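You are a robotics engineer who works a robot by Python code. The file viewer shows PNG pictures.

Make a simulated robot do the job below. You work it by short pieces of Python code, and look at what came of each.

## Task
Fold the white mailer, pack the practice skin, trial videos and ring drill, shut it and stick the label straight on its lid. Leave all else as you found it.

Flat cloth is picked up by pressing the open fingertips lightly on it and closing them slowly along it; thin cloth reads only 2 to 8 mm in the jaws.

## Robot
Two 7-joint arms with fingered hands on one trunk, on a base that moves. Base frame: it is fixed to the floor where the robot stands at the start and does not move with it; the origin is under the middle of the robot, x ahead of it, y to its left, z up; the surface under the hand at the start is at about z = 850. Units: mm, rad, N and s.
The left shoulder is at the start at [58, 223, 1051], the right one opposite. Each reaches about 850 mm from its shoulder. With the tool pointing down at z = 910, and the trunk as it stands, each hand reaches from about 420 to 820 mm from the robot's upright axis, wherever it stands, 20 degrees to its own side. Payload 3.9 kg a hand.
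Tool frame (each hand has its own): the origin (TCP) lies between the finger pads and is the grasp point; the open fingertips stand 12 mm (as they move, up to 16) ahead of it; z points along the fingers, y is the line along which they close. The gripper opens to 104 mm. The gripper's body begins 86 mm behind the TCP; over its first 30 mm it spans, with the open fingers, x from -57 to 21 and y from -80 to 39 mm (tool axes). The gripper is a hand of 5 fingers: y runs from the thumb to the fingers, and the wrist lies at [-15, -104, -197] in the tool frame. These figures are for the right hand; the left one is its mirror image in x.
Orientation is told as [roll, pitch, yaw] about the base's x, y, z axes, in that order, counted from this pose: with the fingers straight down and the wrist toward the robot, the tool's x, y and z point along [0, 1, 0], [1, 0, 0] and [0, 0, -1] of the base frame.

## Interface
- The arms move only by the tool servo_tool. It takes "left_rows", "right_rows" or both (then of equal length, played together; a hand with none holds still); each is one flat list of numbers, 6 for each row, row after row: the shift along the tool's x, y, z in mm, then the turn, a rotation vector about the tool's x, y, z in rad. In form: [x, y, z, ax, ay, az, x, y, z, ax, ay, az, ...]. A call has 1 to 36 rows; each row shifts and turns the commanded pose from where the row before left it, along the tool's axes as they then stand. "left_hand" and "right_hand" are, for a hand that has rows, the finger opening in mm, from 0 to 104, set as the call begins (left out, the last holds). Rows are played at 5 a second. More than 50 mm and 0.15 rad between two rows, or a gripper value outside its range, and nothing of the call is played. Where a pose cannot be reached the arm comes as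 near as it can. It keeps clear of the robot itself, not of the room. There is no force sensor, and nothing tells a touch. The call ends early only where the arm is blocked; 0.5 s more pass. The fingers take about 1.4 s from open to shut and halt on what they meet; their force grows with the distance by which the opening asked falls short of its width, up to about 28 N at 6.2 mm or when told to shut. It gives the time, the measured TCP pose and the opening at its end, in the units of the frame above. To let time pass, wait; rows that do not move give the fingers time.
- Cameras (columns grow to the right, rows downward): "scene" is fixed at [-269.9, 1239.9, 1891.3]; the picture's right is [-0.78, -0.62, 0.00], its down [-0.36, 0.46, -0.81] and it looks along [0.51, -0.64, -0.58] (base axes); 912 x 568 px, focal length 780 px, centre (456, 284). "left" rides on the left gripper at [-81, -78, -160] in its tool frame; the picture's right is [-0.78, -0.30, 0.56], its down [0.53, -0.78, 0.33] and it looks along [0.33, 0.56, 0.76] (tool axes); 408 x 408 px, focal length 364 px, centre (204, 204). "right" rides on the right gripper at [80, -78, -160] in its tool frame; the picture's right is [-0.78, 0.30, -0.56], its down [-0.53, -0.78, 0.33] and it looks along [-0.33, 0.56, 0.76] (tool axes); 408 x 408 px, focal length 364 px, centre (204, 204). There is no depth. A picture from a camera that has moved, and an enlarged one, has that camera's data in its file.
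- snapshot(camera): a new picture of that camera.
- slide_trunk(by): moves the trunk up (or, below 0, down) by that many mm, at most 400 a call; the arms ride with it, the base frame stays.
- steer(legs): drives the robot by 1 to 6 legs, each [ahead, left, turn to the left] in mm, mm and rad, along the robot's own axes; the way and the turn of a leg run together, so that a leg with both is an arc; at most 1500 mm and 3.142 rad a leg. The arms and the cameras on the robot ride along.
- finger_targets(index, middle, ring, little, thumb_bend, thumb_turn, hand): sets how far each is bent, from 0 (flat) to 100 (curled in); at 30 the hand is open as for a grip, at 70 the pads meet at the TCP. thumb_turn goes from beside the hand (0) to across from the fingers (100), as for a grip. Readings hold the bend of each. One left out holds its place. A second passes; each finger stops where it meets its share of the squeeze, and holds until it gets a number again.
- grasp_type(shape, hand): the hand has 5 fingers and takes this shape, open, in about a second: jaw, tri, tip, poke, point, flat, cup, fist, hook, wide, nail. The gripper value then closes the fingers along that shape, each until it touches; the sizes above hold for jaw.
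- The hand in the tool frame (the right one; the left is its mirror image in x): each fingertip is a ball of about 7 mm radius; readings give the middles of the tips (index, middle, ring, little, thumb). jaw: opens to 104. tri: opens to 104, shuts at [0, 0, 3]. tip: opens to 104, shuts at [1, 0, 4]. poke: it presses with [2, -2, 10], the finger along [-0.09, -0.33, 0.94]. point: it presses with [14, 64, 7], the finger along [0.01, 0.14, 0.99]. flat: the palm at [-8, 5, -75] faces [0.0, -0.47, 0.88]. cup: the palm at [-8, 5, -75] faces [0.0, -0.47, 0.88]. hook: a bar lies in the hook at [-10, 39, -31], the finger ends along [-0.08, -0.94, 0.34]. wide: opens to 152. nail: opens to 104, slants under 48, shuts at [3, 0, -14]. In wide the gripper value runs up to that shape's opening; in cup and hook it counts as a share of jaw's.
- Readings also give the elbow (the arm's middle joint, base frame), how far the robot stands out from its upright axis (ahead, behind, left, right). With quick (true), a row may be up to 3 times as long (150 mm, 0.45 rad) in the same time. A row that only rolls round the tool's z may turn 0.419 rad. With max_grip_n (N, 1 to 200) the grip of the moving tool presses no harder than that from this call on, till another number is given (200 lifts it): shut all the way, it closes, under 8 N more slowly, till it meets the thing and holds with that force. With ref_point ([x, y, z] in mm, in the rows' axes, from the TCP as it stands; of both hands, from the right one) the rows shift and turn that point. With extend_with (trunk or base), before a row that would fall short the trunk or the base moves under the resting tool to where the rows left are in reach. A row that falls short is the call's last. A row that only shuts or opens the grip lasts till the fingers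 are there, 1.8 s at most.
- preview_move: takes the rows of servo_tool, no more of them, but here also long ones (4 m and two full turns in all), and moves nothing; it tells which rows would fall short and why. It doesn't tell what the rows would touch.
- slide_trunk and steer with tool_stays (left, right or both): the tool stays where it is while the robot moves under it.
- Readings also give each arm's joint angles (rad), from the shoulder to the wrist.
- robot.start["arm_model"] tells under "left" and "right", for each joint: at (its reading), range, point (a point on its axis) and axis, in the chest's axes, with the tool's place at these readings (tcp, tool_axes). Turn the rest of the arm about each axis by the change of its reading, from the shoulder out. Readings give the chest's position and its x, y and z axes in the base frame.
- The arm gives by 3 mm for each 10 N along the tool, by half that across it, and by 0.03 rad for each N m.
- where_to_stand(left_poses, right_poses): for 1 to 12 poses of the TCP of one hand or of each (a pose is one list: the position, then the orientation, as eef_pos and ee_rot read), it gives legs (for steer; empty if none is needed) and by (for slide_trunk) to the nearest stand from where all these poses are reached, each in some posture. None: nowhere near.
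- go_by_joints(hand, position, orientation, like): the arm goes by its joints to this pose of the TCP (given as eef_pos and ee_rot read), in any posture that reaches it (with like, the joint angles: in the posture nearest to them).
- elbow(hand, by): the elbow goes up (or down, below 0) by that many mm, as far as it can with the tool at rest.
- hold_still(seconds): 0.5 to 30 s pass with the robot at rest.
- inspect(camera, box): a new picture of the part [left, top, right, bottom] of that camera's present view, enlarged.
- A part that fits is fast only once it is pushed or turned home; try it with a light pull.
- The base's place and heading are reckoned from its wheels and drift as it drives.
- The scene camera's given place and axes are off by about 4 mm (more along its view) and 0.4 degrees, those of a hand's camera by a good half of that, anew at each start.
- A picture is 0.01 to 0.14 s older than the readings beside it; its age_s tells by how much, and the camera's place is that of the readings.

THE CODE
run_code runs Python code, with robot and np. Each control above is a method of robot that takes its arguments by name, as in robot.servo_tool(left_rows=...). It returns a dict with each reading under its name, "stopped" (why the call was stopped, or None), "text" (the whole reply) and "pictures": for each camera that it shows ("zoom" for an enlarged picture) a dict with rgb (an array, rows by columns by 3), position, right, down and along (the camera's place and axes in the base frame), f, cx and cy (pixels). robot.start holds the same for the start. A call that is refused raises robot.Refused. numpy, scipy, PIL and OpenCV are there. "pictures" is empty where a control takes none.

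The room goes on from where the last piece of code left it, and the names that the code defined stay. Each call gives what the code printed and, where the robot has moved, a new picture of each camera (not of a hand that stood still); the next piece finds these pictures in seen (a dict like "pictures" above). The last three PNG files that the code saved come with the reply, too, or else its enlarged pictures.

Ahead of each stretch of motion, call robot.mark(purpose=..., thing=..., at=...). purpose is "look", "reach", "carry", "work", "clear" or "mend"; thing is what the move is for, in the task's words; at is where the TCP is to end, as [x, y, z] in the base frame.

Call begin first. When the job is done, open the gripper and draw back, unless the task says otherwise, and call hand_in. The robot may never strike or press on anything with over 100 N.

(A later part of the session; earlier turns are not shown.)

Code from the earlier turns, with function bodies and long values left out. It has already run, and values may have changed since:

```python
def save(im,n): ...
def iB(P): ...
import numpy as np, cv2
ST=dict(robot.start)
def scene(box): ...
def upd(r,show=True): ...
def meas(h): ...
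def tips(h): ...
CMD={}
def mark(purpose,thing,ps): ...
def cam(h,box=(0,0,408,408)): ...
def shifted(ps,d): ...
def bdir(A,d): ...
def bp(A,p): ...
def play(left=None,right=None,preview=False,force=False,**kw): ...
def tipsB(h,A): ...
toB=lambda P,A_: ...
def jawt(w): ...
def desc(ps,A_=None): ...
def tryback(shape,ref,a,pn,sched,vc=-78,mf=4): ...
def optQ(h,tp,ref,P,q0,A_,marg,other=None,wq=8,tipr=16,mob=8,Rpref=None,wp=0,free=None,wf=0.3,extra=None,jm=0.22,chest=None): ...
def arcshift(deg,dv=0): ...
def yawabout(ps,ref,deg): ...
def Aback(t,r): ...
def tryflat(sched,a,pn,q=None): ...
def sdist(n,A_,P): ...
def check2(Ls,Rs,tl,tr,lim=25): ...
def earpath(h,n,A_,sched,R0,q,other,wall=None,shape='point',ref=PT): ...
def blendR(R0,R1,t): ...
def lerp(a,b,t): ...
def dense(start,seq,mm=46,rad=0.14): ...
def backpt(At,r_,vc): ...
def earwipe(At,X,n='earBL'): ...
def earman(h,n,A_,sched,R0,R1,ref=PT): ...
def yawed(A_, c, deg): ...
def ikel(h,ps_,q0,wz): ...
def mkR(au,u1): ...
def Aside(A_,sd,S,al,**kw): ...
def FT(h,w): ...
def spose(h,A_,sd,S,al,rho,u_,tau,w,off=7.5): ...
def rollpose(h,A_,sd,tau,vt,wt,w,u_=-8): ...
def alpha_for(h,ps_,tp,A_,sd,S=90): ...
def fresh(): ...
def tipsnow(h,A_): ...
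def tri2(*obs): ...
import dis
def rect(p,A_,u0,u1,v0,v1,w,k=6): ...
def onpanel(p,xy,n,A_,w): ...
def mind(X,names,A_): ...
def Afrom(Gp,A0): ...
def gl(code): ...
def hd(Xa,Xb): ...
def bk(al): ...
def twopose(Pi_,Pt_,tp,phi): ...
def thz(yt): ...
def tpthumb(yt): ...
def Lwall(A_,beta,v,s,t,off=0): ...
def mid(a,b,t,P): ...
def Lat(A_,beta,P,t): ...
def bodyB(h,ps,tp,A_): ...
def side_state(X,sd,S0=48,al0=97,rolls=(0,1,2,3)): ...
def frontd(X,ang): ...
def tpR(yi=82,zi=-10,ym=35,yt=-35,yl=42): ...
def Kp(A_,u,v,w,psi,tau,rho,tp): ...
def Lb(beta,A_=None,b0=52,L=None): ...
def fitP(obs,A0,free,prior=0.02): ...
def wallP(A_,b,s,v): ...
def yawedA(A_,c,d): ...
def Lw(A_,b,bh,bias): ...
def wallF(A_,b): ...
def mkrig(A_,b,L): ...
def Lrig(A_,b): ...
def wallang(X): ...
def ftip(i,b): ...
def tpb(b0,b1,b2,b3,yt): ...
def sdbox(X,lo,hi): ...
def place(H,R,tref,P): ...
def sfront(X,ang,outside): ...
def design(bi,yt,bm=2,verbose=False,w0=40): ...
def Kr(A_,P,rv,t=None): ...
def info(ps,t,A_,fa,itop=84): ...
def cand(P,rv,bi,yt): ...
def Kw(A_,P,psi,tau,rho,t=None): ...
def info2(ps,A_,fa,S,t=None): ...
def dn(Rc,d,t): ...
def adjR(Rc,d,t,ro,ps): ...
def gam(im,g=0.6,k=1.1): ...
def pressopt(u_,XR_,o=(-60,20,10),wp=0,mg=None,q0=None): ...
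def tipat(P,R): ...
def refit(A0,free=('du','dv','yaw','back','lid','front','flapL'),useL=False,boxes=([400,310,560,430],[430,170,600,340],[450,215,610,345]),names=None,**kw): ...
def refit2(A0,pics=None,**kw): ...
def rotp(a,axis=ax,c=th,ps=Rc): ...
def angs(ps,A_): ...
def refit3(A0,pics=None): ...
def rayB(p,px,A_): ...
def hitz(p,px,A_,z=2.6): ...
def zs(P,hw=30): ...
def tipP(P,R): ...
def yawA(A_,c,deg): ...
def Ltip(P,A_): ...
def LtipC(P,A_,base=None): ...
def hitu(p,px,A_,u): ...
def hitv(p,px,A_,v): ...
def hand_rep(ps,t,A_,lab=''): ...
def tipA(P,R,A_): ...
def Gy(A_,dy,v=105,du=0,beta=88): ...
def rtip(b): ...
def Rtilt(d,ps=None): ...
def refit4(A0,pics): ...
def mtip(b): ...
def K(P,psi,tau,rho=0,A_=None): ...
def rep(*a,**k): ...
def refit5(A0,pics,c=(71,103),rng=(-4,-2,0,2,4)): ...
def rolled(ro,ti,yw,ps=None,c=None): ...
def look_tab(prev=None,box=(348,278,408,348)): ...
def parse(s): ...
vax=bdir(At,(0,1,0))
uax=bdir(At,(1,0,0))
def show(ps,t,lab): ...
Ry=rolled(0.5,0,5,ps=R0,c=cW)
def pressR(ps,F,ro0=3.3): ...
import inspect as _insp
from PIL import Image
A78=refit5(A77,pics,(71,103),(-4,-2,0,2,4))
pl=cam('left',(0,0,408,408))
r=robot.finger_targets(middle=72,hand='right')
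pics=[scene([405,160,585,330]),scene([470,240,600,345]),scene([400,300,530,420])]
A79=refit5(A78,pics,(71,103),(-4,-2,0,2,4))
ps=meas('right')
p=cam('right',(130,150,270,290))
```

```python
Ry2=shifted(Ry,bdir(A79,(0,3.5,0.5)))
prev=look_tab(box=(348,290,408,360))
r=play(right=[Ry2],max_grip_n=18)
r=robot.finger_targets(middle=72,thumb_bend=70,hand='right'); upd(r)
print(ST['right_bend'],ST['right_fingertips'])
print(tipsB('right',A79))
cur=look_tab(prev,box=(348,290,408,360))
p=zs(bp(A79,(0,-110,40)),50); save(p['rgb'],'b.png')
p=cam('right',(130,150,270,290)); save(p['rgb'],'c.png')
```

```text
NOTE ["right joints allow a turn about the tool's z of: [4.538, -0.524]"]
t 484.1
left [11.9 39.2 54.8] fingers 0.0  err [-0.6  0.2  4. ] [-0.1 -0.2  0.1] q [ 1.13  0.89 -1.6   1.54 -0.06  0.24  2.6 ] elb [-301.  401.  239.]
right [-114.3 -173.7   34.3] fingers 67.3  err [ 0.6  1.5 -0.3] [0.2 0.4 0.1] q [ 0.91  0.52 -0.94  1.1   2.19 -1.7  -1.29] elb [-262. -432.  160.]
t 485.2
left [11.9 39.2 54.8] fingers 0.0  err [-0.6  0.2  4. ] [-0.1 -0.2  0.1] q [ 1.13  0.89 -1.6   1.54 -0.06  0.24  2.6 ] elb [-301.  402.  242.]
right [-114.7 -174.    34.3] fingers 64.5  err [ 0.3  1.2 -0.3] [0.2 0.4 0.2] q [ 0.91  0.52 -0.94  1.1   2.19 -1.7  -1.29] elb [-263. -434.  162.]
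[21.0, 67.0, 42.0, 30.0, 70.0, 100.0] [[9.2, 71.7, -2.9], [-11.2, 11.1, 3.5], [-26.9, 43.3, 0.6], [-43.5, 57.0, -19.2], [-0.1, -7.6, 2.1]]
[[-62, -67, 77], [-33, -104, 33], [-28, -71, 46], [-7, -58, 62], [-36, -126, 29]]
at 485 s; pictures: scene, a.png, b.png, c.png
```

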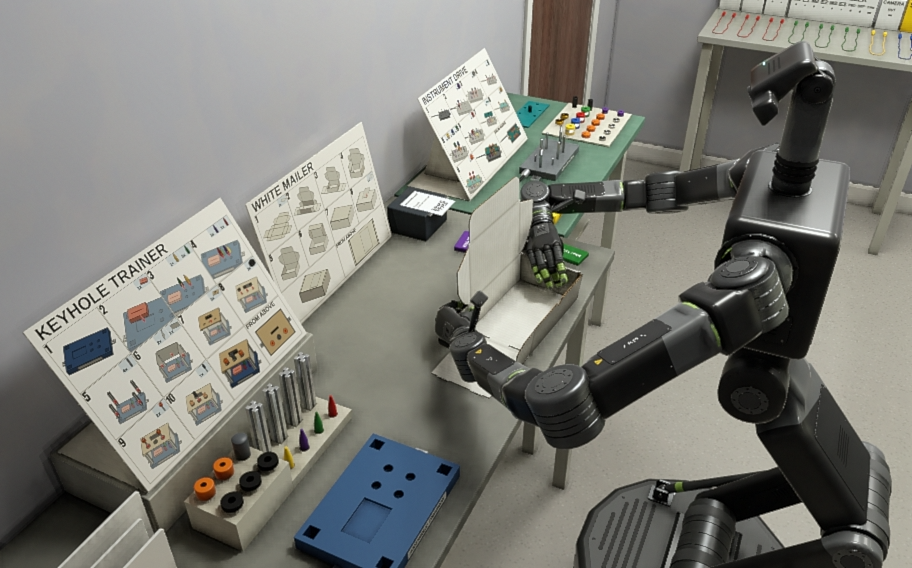

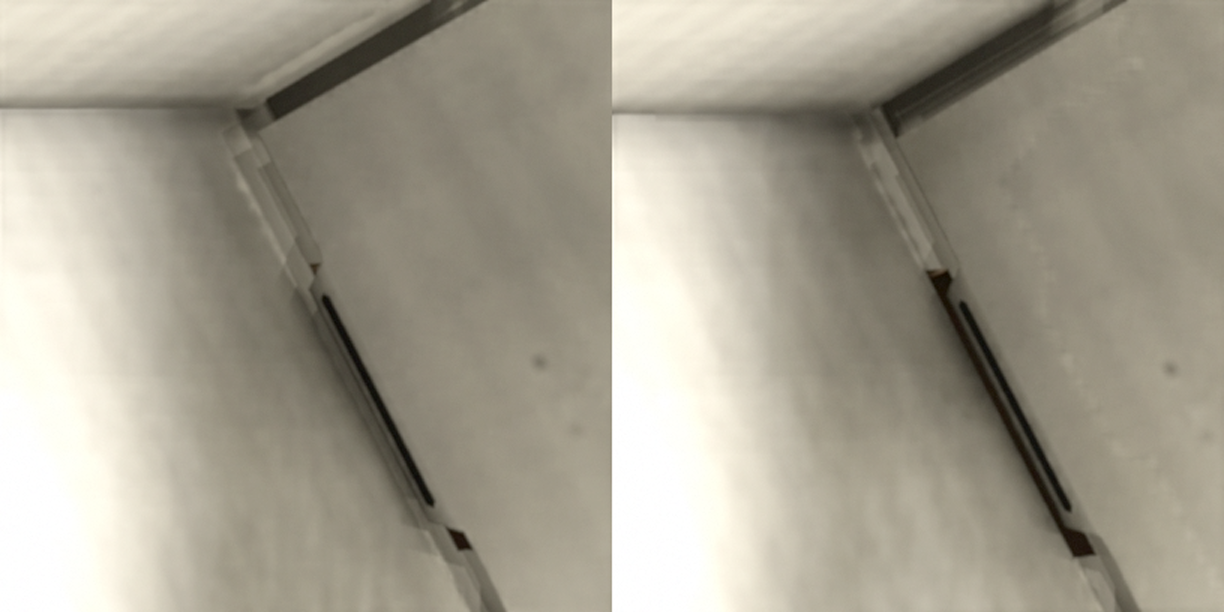

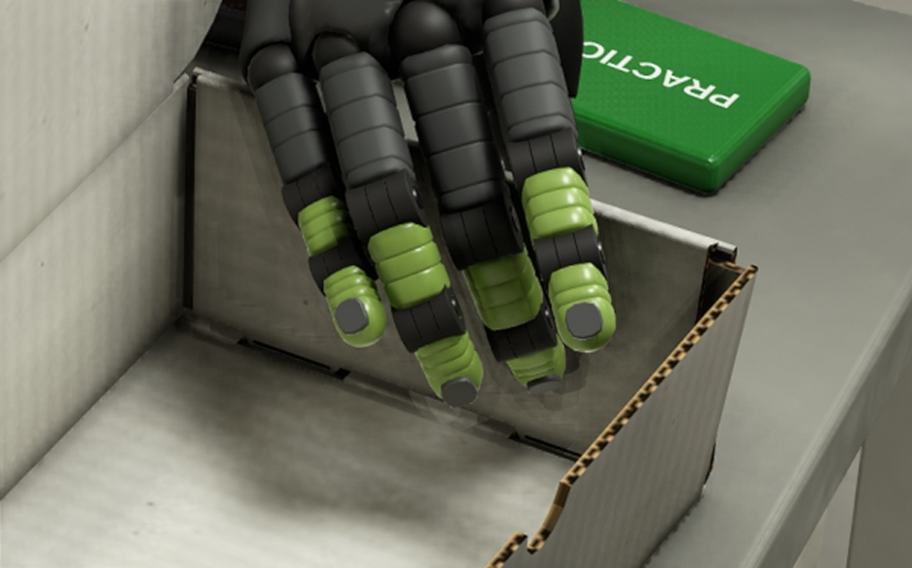

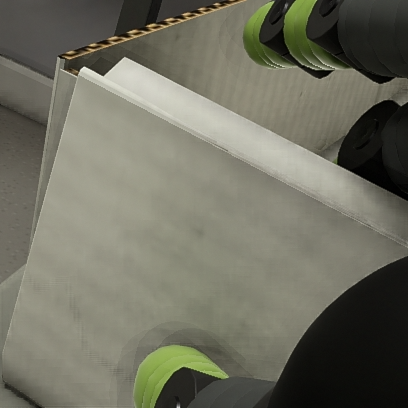

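```python
vax=bdir(A79,(0,1,0)); uax=bdir(A79,(1,0,0)); print(vax,uax)
bx=(348,290,408,360)
prev=look_tab(box=bx)
r=play(right=[pressR(Ry2,0),pressR(Ry2,15),pressR(Ry2,30)])
print(ST['right_bend'],ST['right_fingertips'])
print(tipsB('right',A79))
ps=meas('right')
print('knuckle',toB(iB(ps[0]+ps[1]@np.array([-44,11,-79.])),A79))
cur=look_tab(prev,box=bx)
p=zs(bp(A79,(0,-110,40)),50); save(p['rgb'],'b.png')
p=cam('right',(130,150,270,290)); save(p['rgb'],'c.png')
```

```text
[0.1134151  0.99354769 0.        ] [ 0.99354769 -0.1134151   0.        ]
NOTE ["right joints allow a turn about the tool's z of: [4.014, -0.349]"]
t 486.1
left [ 9.7 40.4 54.5] fingers 0.0  err [-2.8  1.4  3.7] [-0.1 -0.2  0.1] q [ 1.13  0.89 -1.6   1.54 -0.06  0.24  2.6 ] elb [-301.  402.  242.]
right [-114.4 -173.5   35.1] fingers 65.6  err [0.5 1.8 7.1] [ 0.5 -2.3  0.4] q [ 0.92  0.47 -0.94  0.99  2.22 -1.77 -1.28] elb [-259. -417.  157.]
[21.0, 68.0, 42.0, 30.0, 69.0, 100.0] [[9.2, 71.7, -2.9], [-11.3, 10.7, 3.4], [-26.9, 43.3, 0.6], [-43.5, 57.0, -19.2], [0.4, -8.1, 1.2]]
[[-58, -67, 80], [-33, -104, 34], [-27, -71, 47], [-5, -58, 61], [-36, -126, 30]]
knuckle [  42.78795448 -113.18075024   79.20403654]
at 486 s; pictures: scene, right, a.png, b.png, c.png
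```

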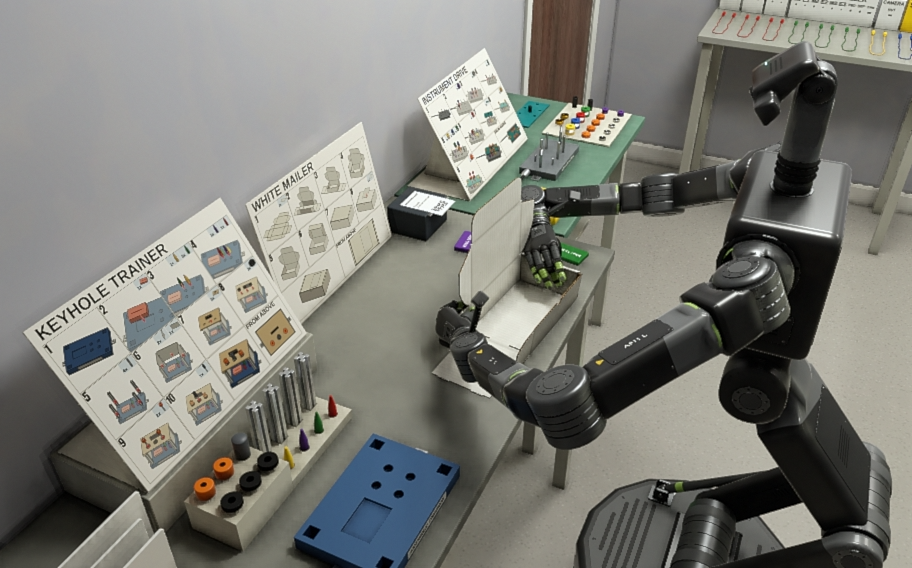

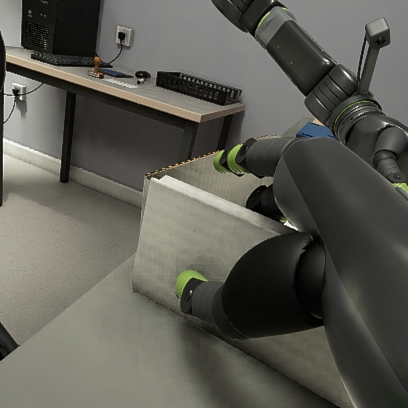

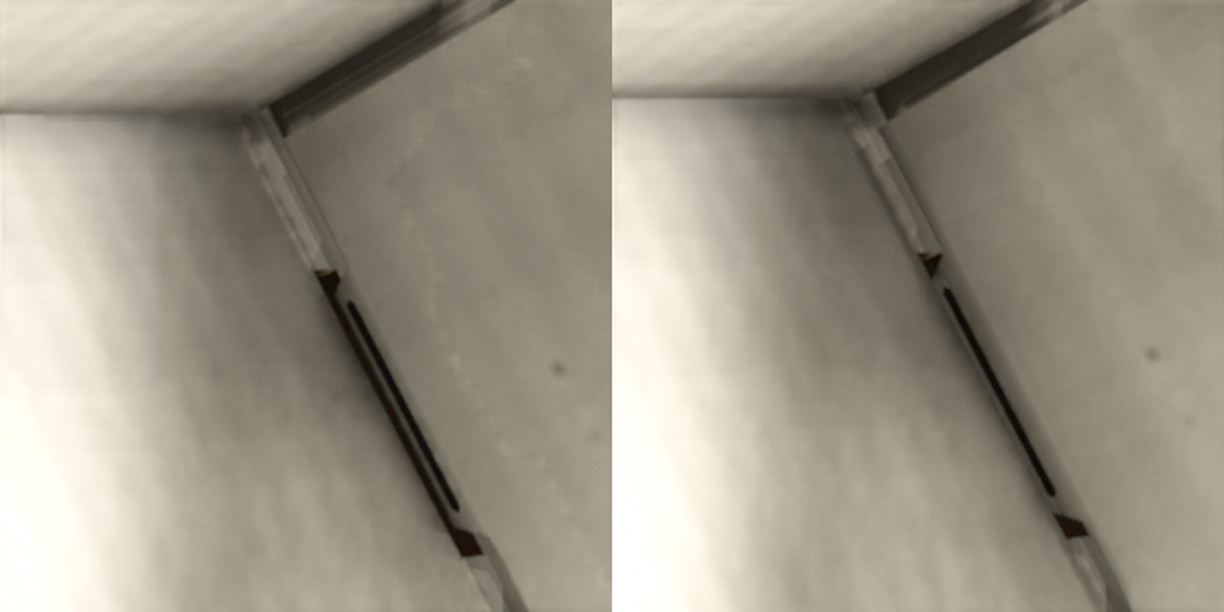

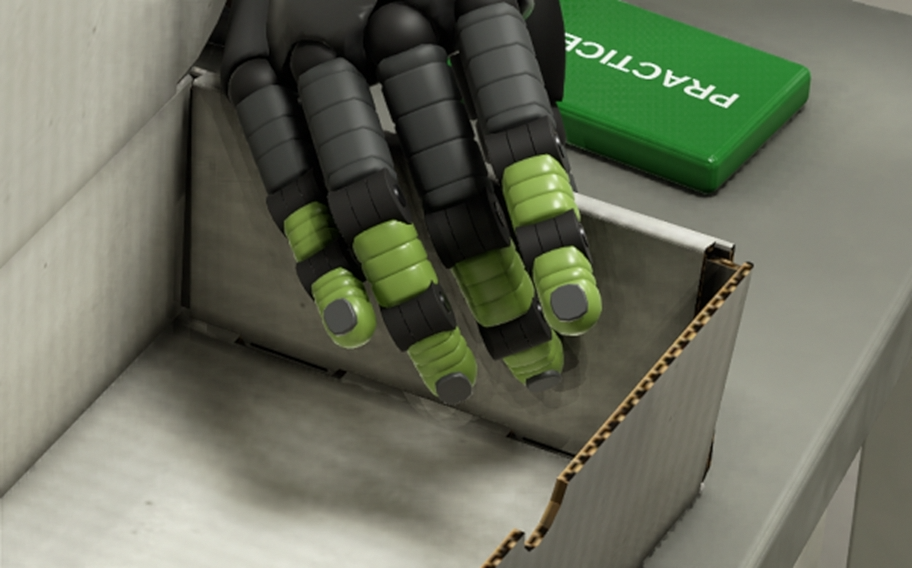

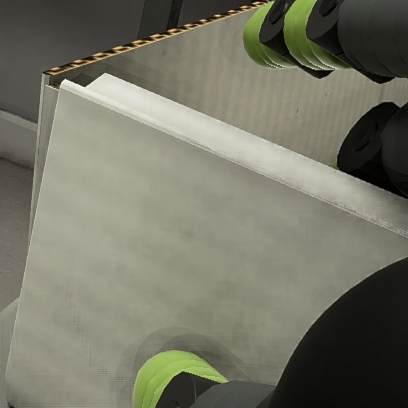

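```python
pr=cam('right',(135,160,185,210)); 
im=Image.fromarray(gam(pr['rgb'],1.3,1.1) if False else pr['rgb']).resize((816,816),Image.BICUBIC); im.save('a.png')
pt=cam('left',(368,305,408,372))
im=Image.fromarray(pt['rgb']); print(im.size); im.resize((im.size[0]*2,im.size[1]*2),Image.BICUBIC).save('b.png')
psn=zs(bp(A79,(37,-110,3)),14); save(psn['rgb'],'c.png')
print(pr['f'],pr['cx'],pr['cy'],toB(iB(pr['position']),A79)); print(pt['f'],pt['cx'],pt['cy'],toB(iB(pt['position']),A79))
```

```text
(408, 408)
2971.8 563.0 359.0 [  19.60348336 -272.53414546  142.3       ]
2217.7 -834.3 -615.0 [-17.01664578 221.20313908 190.2       ]
at 486 s; pictures: a.png, b.png, c.png
```

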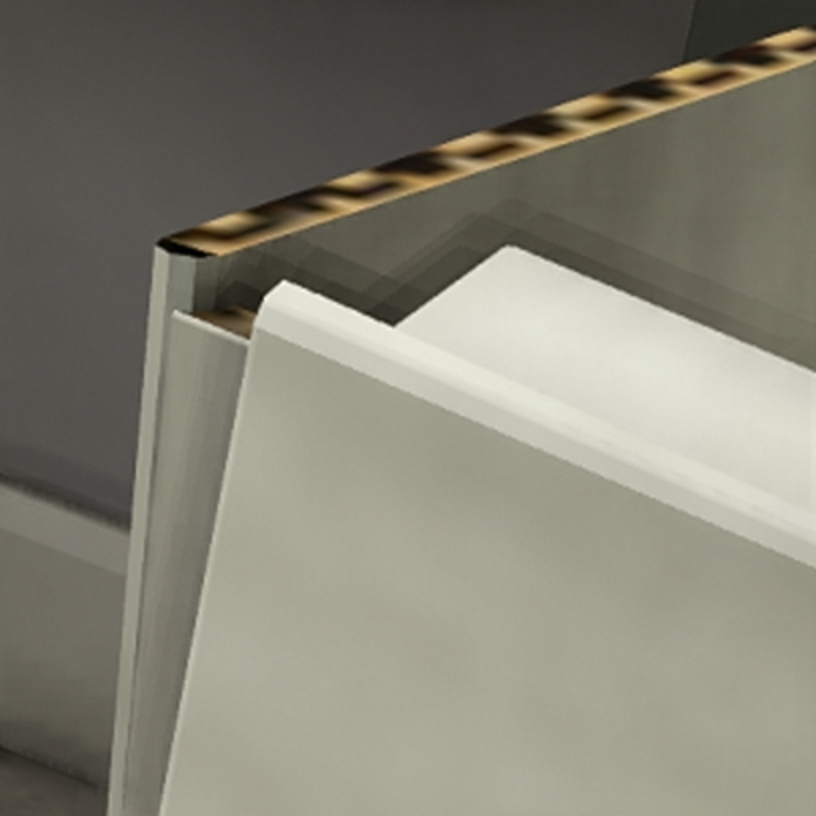

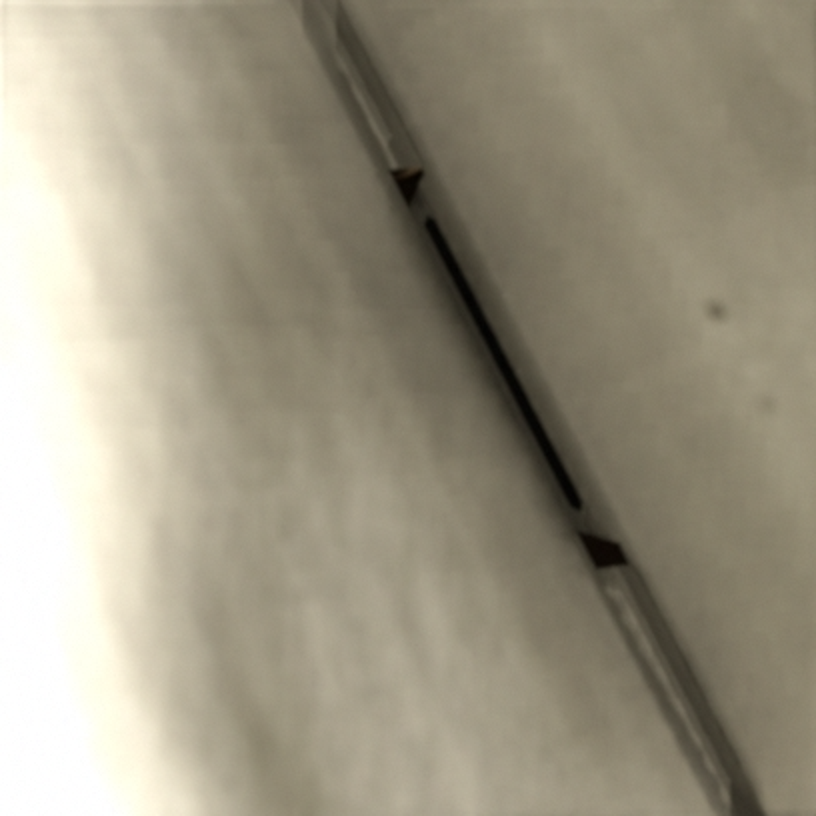

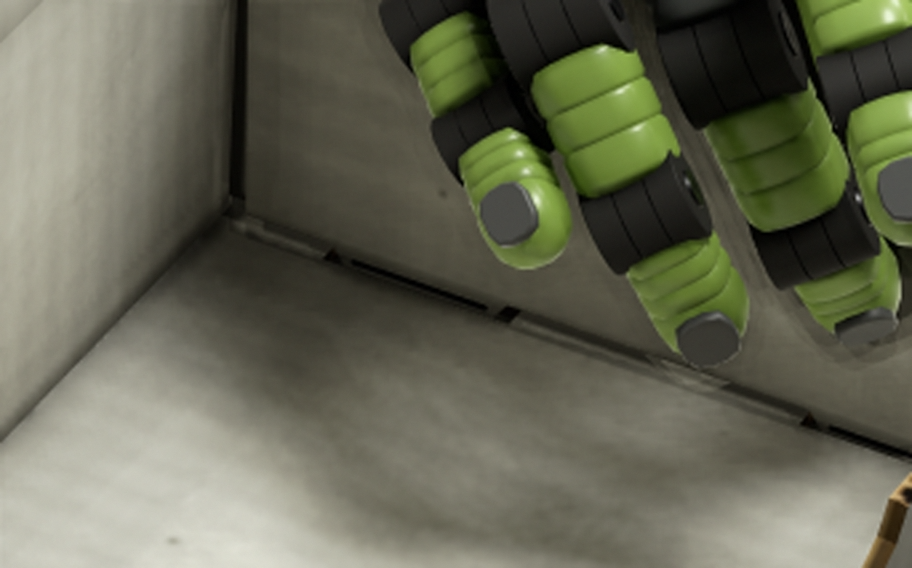

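```python
def px(x,y): return (x/2,y/2)
for u0 in (-68.5,-67):
    a=hitu(pr,px(395,326),A79,u0); b=hitu(pr,px(512,245),A79,u0)
    print(np.round(a,1),np.round(b,1),'slope',np.degrees(np.arctan2(b[2]-a[2],b[1]-a[1])))
for p_ in [(283,281),(257,322),(175,311),(157,243),(216,256)]:
    print(p_,np.round(hitu(pr,px(*p_),A79,-72.5),1))
# front wall top edge direction (level check)
a=hitu(pr,px(216,256),A79,-79);b=hitu(pr,px(816,60),A79,-79);print(np.round(a,1),np.round(b,1),np.degrees(np.arctan2(b[2]-a[2],b[1]-a[1])))
for p_ in [(391,171),(597,568),(422,171),(626,562),(409,205),(580,533)]:
    print(p_,np.round(hitz(pt,px(*p_),A79,1.8),2))
v0=hitz(pt,px(391,171),A79,1.8)[1]; v1=hitz(pt,px(597,568),A79,1.8)[1]
for d in (0.5,1.1,2.0):
    print(d,[np.round(hitv(pt,px(*p_),A79,vv-d),2) for p_,vv in [((430,222),v0),((578,504),v1),((422,171),v0),((620,545),v1)]])
Image.fromarray(pl['rgb']).resize((50,50)).save('a.png')
```

```text
[ -68.5 -122.2   75.7] [ -68.5 -116.    77.2] slope 13.2322927802166
[ -67.  -124.8   76.9] [ -67.  -118.7   78.3] slope 13.232292780216522
(283, 281) [ -72.5 -122.6   75.8]
(257, 322) [ -72.5 -123.7   74.7]
(175, 311) [ -72.5 -128.4   76.1]
(157, 243) [ -72.5 -130.    78.6]
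(216, 256) [ -72.5 -126.7   77.5]
[ -79.  -116.4   73. ] [-79.  -77.1  73. ] 0.008742189355854238
(391, 171) [  51.51 -108.44    1.8 ]
(597, 568) [  21.93 -108.26    1.8 ]
(422, 171) [  51.38 -112.53    1.8 ]
(626, 562) [  22.04 -112.29    1.8 ]
(409, 205) [  48.85 -108.47    1.8 ]
(580, 533) [  24.4  -108.42    1.8 ]
0.5 [array([  47.25, -108.94,    2.43]), array([  26.19, -108.76,    2.55]), array([  50.64, -108.94,    3.82]), array([  22.76, -108.76,    4.  ])]
1.1 [array([  47.37, -109.54,    2.09]), array([  26.27, -109.36,    2.21]), array([  50.77, -109.54,    3.49]), array([  22.83, -109.36,    3.66])]
2.0 [array([  47.55, -110.44,    1.58]), array([  26.39, -110.26,    1.69]), array([  50.95, -110.44,    2.98]), array([  22.94, -110.26,    3.15])]
at 486 s; pictures: a.png
```

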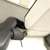

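```python
prev=look_tab(box=bx)
r=play(right=[pressR(Ry2,42),pressR(Ry2,56)])
print(tipsB('right',A79))
ps=meas('right')
print('knuckle',toB(iB(ps[0]+ps[1]@np.array([-44,11,-79.])),A79))
cur=look_tab(prev,box=bx)
pr2=cam('right',(135,160,185,210)); 
Image.fromarray(pr2['rgb']).resize((816,816),Image.BICUBIC).save('b.png')
pt2=cam('left',(368,305,408,372))
im=Image.fromarray(pt2['rgb']); im.resize((816,816),Image.BICUBIC).save('c.png')
```

```text
NOTE ["right joints allow a turn about the tool's z of: [4.014, -0.175]"]
t 486.8
left [ 9.1 39.3 54.9] fingers 0.0  err [-3.4  0.2  4.1] [ 0.  -0.3  0.2] q [ 1.13  0.88 -1.6   1.53 -0.06  0.24  2.6 ] elb [-302.  400.  237.]
right [-113.4 -173.6   34.1] fingers 65.6  err [ 1.5  1.7 11.9] [ 0.9 -5.5  0.8] q [ 0.93  0.45 -0.94  0.94  2.22 -1.79 -1.31] elb [-256. -414.  161.]
[[-57, -68, 80], [-32, -104, 33], [-26, -71, 46], [-4, -58, 61], [-35, -126, 29]]
knuckle [  44.01782028 -113.13810376   77.78968181]
at 487 s; pictures: scene, a.png, b.png, c.png
```

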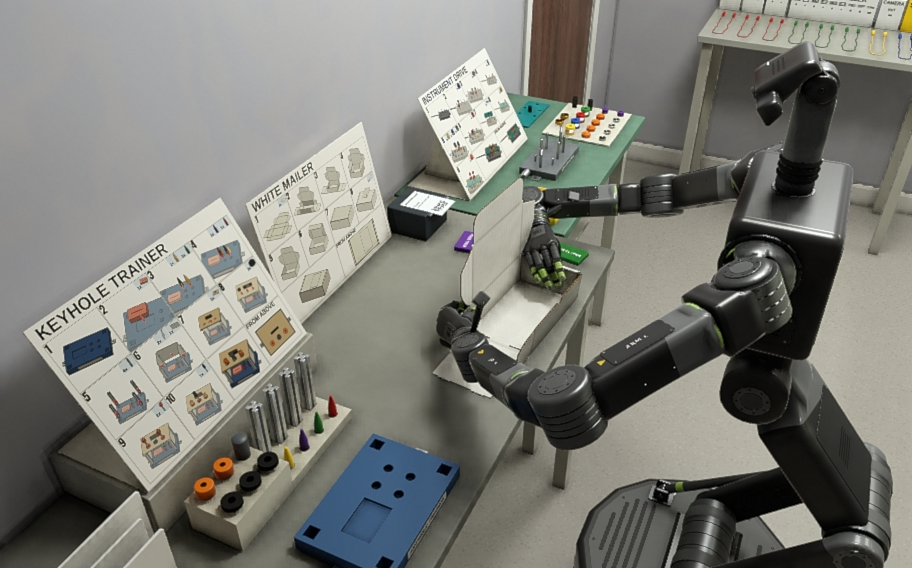

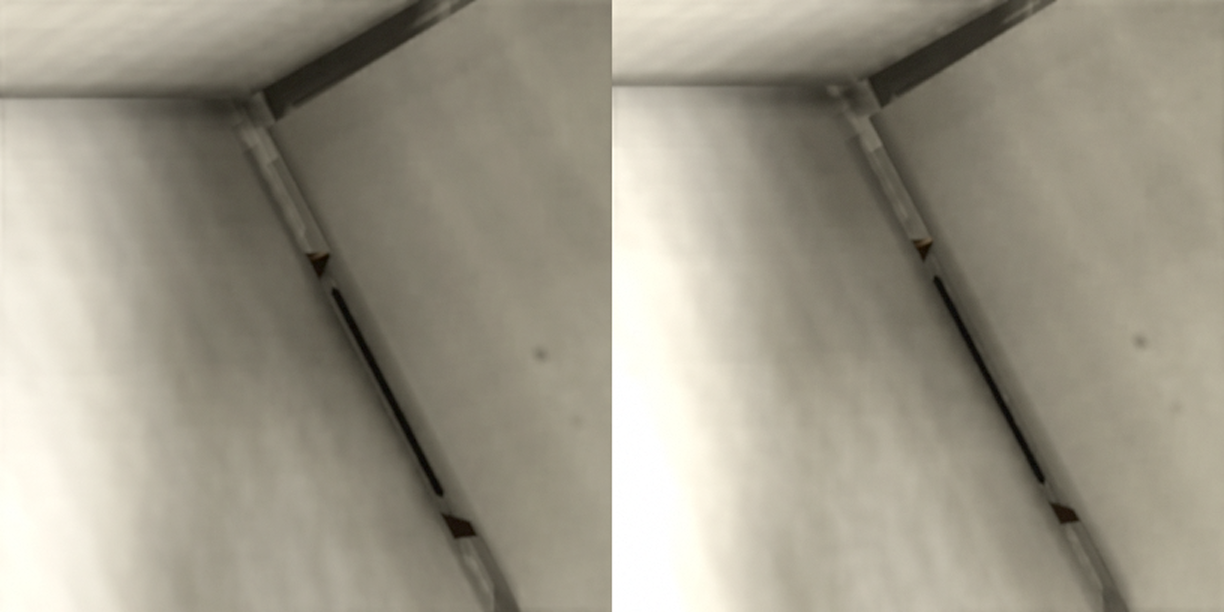

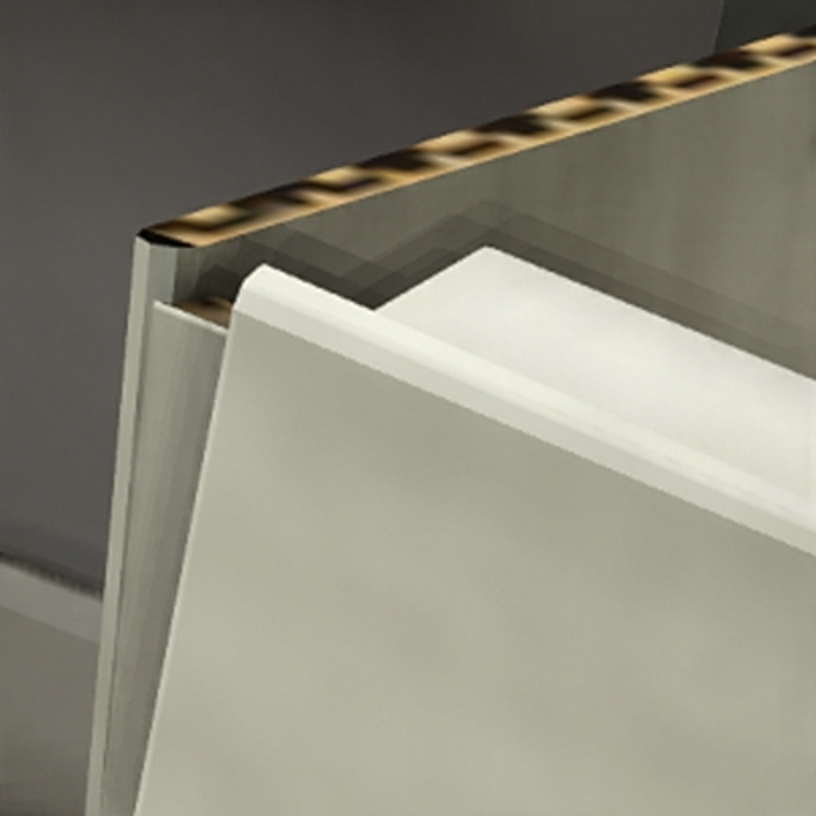

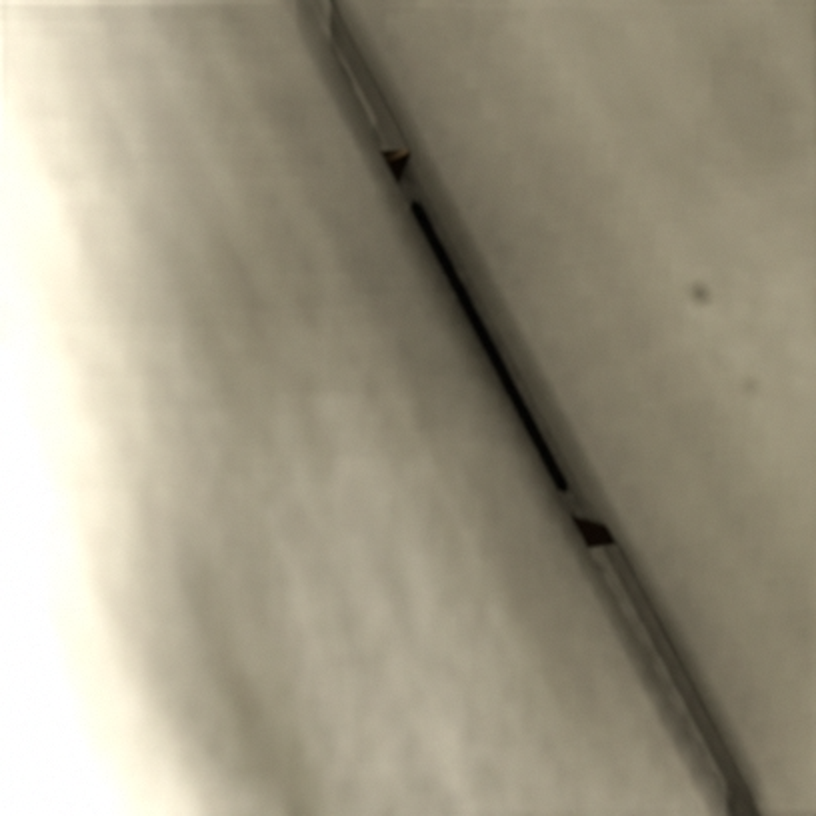

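```python
def slope(pic,a,b,A):
    a=hitu(pic,px(*a),A,-68.5); b=hitu(pic,px(*b),A,-68.5); return np.degrees(np.arctan2(b[2]-a[2],b[1]-a[1]))
print(slope(pr2,(374,310),(488,246),A79))
prev=look_tab(box=bx)
r=play(right=[pressR(Ry2,66),pressR(Ry2,75)])
print(tipsB('right',A79))
ps=meas('right')
print('knuckle',toB(iB(ps[0]+ps[1]@np.array([-44,11,-79.])),A79))
cur=look_tab(prev,box=bx)
pr2=cam('right',(135,160,185,210)); 
Image.fromarray(pr2['rgb']).resize((816,816),Image.BICUBIC).save('b.png')
pt2=cam('left',(368,305,408,372))
im=Image.fromarray(pt2['rgb']); im.resize((816,816),Image.BICUBIC).save('c.png')
```

```text
9.149447183020776
NOTE ["right joints allow a turn about the tool's z of: [3.84, -0.175]"]
t 487.6
left [ 9.  39.4 54.9] fingers 0.0  err [-3.6  0.4  4.1] [ 0.  -0.3  0.2] q [ 1.13  0.88 -1.6   1.53 -0.06  0.25  2.6 ] elb [-300.  398.  237.]
right [-111.  -172.6   34.3] fingers 65.1  err [ 4.   2.6 16.2] [ 1.4 -7.8  0.6] q [ 0.94  0.44 -0.94  0.9   2.22 -1.8  -1.32] elb [-253. -409.  161.]
[[-54, -67, 81], [-29, -104, 33], [-23, -70, 47], [-2, -57, 61], [-34, -125, 29]]
knuckle [  46.62794709 -112.49364759   77.58631861]
at 488 s; pictures: scene, a.png, b.png, c.png
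```

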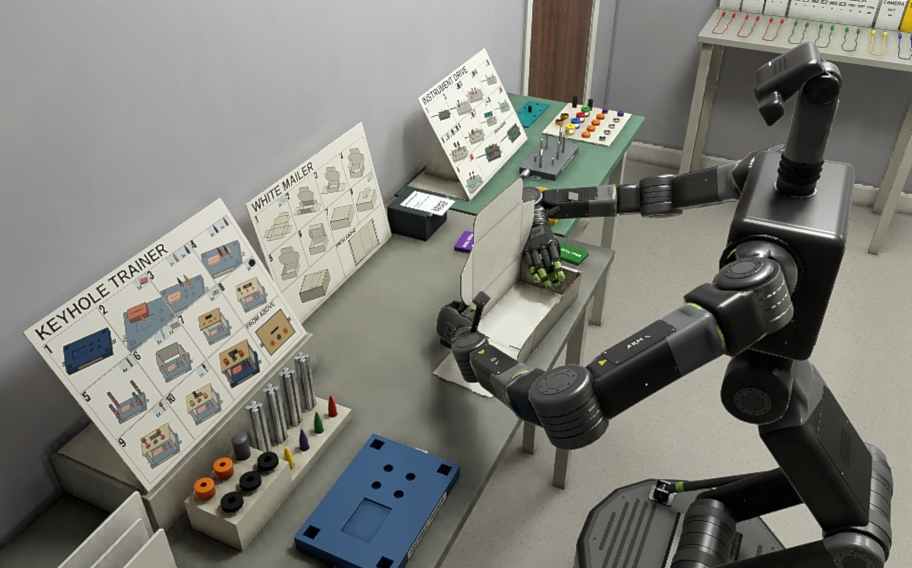

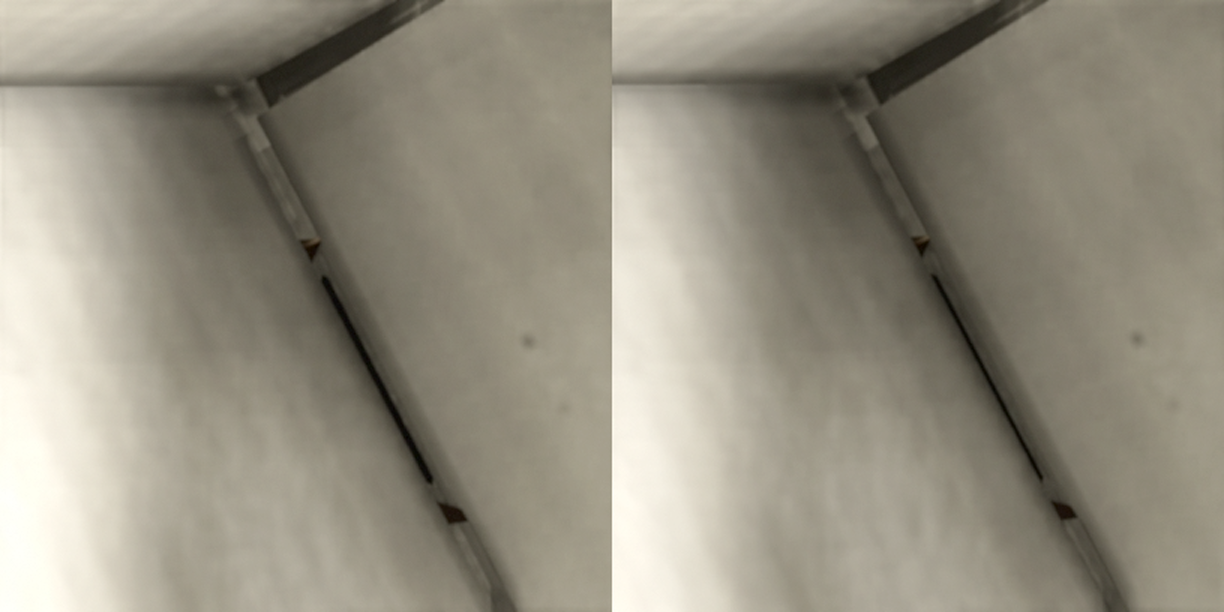

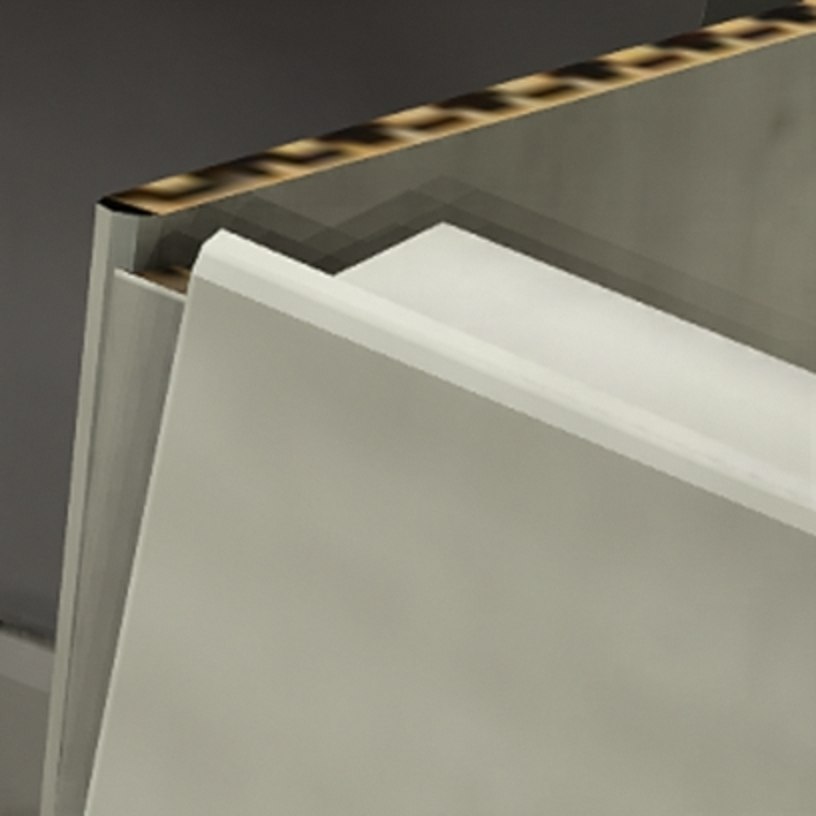

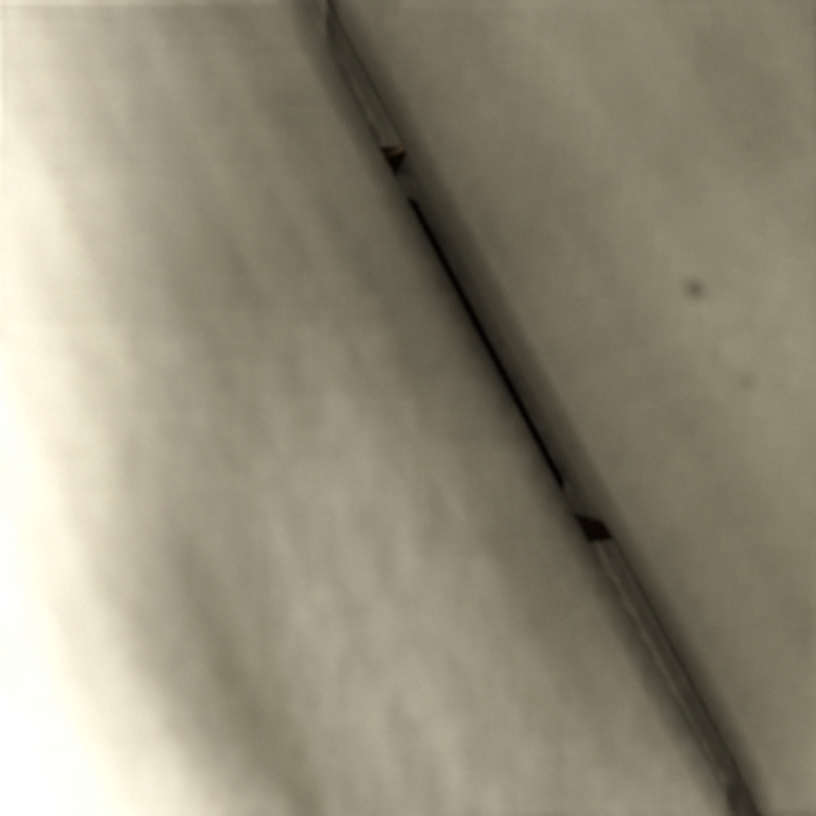

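```python
print(slope(pr2,(333,274),(443,222),A79))
def look3(prev=None):
    global pr2,pt2
    cur=look_tab(prev,box=bx)
    pr2=cam('right',(135,160,185,210)); 
    Image.fromarray(pr2['rgb']).resize((816,816),Image.BICUBIC).save('b.png')
    pt2=cam('left',(368,305,408,372))
    Image.fromarray(pt2['rgb']).resize((816,816),Image.BICUBIC).save('c.png')
    return cur
def knuckle(A):
    ps=meas('right'); return np.round(toB(iB(ps[0]+ps[1]@np.array([-44,11,-79.])),A),1)
pics=[scene([405,160,585,330]),scene([470,240,600,345]),scene([400,300,530,420])]
A80=refit5(A79,pics,(71,103),(-2,0,2))
prev=look_tab(box=bx)
r=play(right=[pressR(Ry2,50),pressR(Ry2,25),pressR(Ry2,10)])
print(tipsB('right',A79),knuckle(A79))
cur=look3(prev)
```

```text
6.618753709543921
{'du': -64.7, 'dv': -59.5, 'yaw': -6.0, 'back': 91.0, 'lid': -0.5, 'front': 83.7, 'flapL': 9.0} n 436 inl 394 med 0.25
NOTE ["right joints allow a turn about the tool's z of: [4.189, -0.349]"]
t 488.7
left [11.3 39.5 55.1] fingers 0.0  err [-1.2  0.5  4.3] [-0.  -0.2  0. ] q [ 1.13  0.89 -1.6   1.54 -0.06  0.24  2.6 ] elb [-302.  401.  238.]
right [-110.1 -174.4   32.7] fingers 64.2  err [4.8 0.8 0.3] [ 0.4 -0.8  0.5] q [ 0.93  0.48 -0.96  1.    2.22 -1.75 -1.3 ] elb [-255. -420.  163.]
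[[-55, -67, 77], [-29, -104, 31], [-23, -71, 44], [-1, -58, 59], [-33, -126, 29]] [  46.2 -113.3   78.4]
at 489 s; pictures: scene, a.png, b.png, c.png
```

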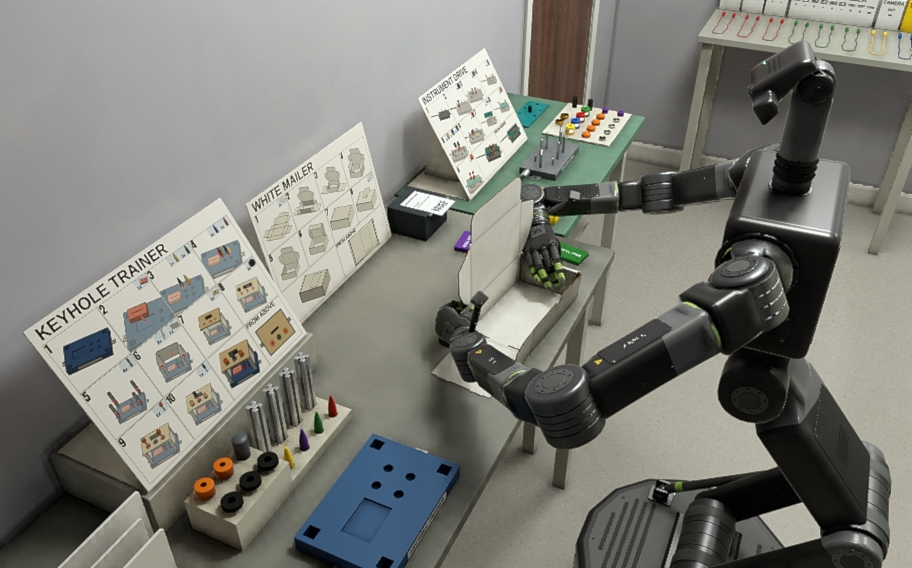

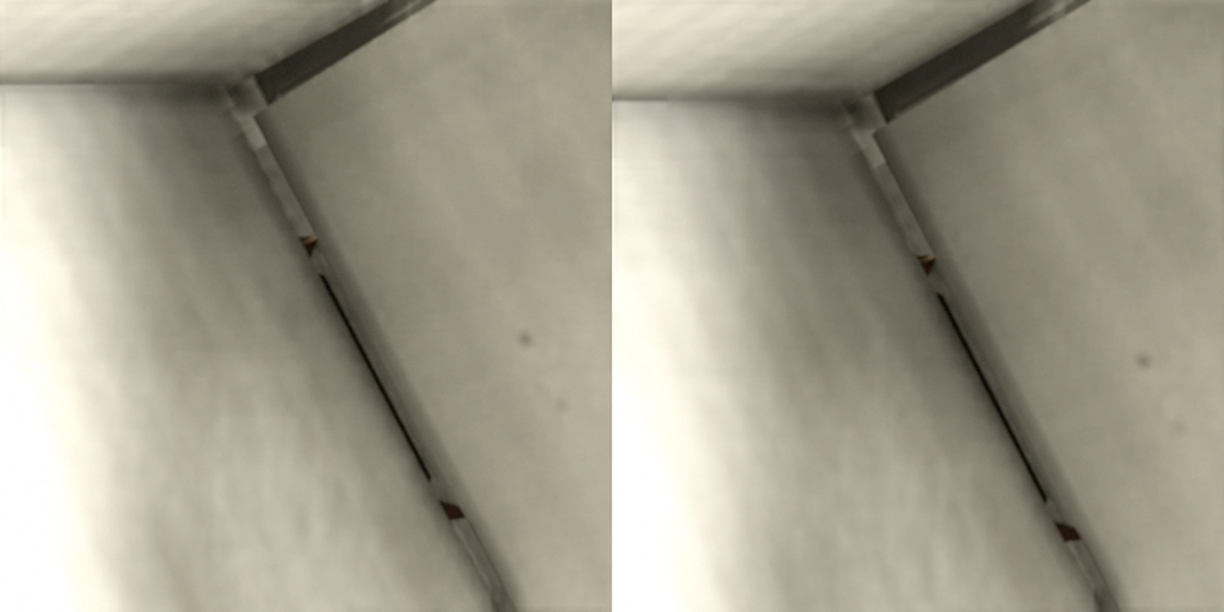

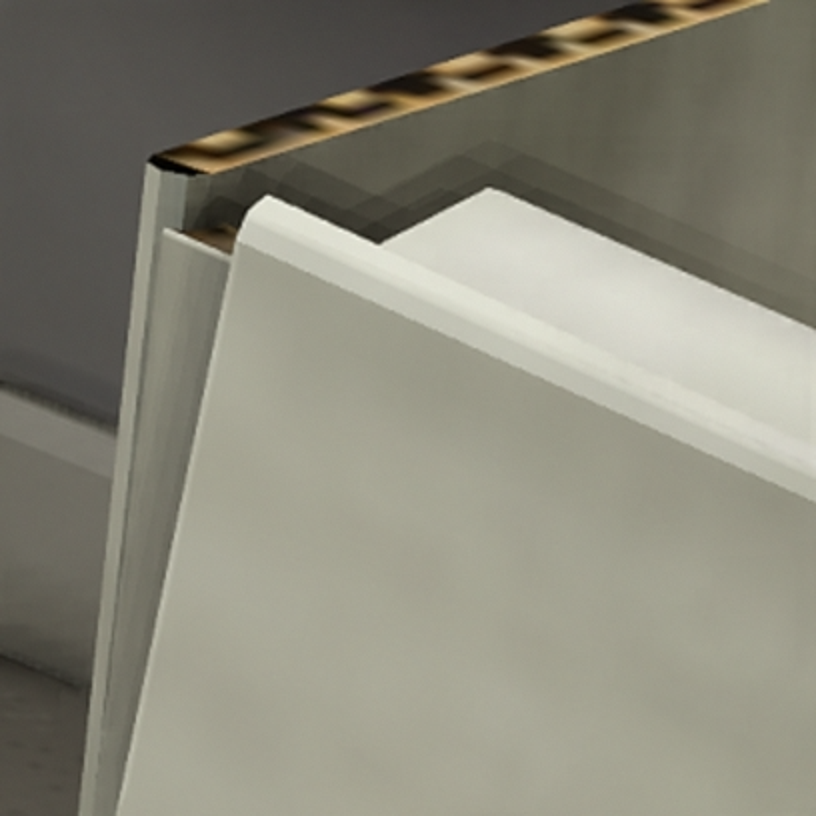

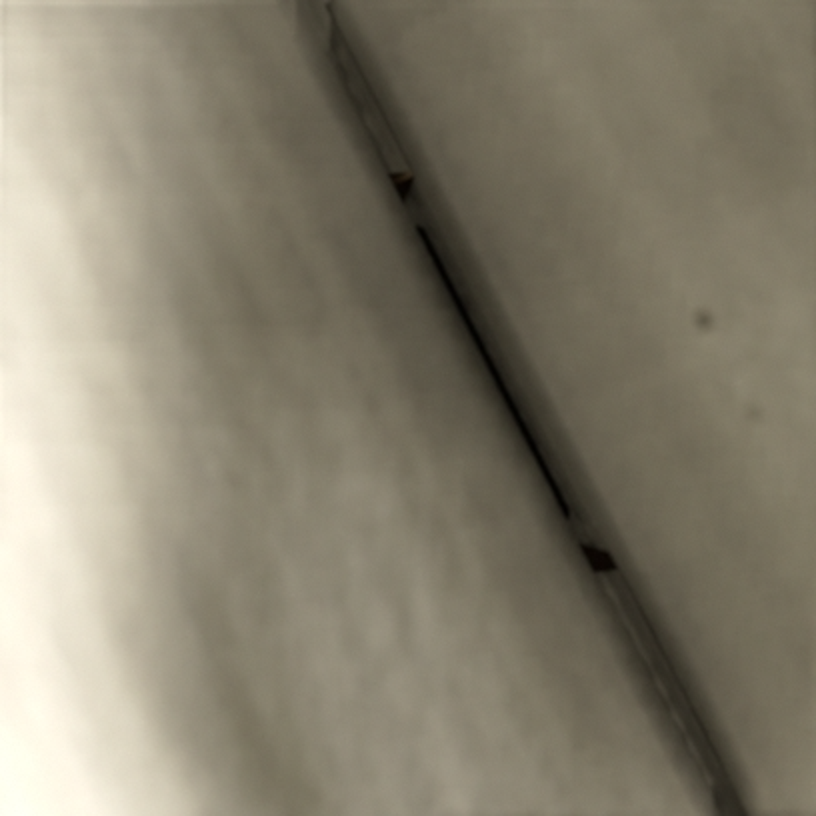

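```python
prev=look_tab(box=bx)
r=play(right=[pressR(Ry2,30),pressR(Ry2,50),pressR(Ry2,62)])
r=robot.finger_targets(middle=60,hand='right'); upd(r)
r=robot.hold_still(seconds=1.0); upd(r)
print(ST['right_bend'],tipsB('right',A79),knuckle(A79))
cur=look3(prev)
```

```text
NOTE ["right joints allow a turn about the tool's z of: [3.84, -0.175]"]
t 489.8
left [ 8.5 39.5 53.3] fingers 0.0  err [-4.1  0.4  2.5] [ 0.  -0.3  0.2] q [ 1.13  0.88 -1.6   1.53 -0.06  0.24  2.6 ] elb [-302.  401.  238.]
right [-110.1 -174.6   34.4] fingers 64.2  err [ 4.8  0.6 13.5] [ 1.1 -6.2  0.7] q [ 0.94  0.44 -0.96  0.92  2.24 -1.79 -1.32] elb [-251. -412.  165.]
t 491.1
left [10.1 39.7 55. ] fingers 0.0  err [-2.4  0.6  4.2] [ 0.  -0.3  0.2] q [ 1.13  0.88 -1.6   1.53 -0.06  0.24  2.6 ] elb [-302.  401.  238.]
right [-110.2 -175.    34.4] fingers 65.1  err [ 4.8  0.2 13.5] [ 1.1 -6.1  0.9] q [ 0.94  0.44 -0.96  0.92  2.23 -1.8  -1.32] elb [-250. -414.  163.]
t 492.1
left [10.6 39.7 55. ] fingers 0.0  err [-2.   0.7  4.2] [ 0.1 -0.2  0.3] q [ 1.13  0.88 -1.6   1.53 -0.06  0.24  2.6 ] elb [-302.  401.  238.]
right [-109.5 -176.2   31.8] fingers 62.2  err [ 5.4 -1.  10.9] [ 0.9 -6.6  1.2] q [ 0.95  0.44 -0.96  0.92  2.23 -1.8  -1.33] elb [-250. -414.  169.]
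[21.0, 60.0, 42.0, 30.0, 71.0, 100.0] [[-54, -70, 77], [-31, -98, 36], [-22, -73, 44], [-1, -60, 59], [-32, -126, 29]] [  48.  -114.7   75.8]
at 492 s; pictures: scene, a.png, b.png, c.png
```

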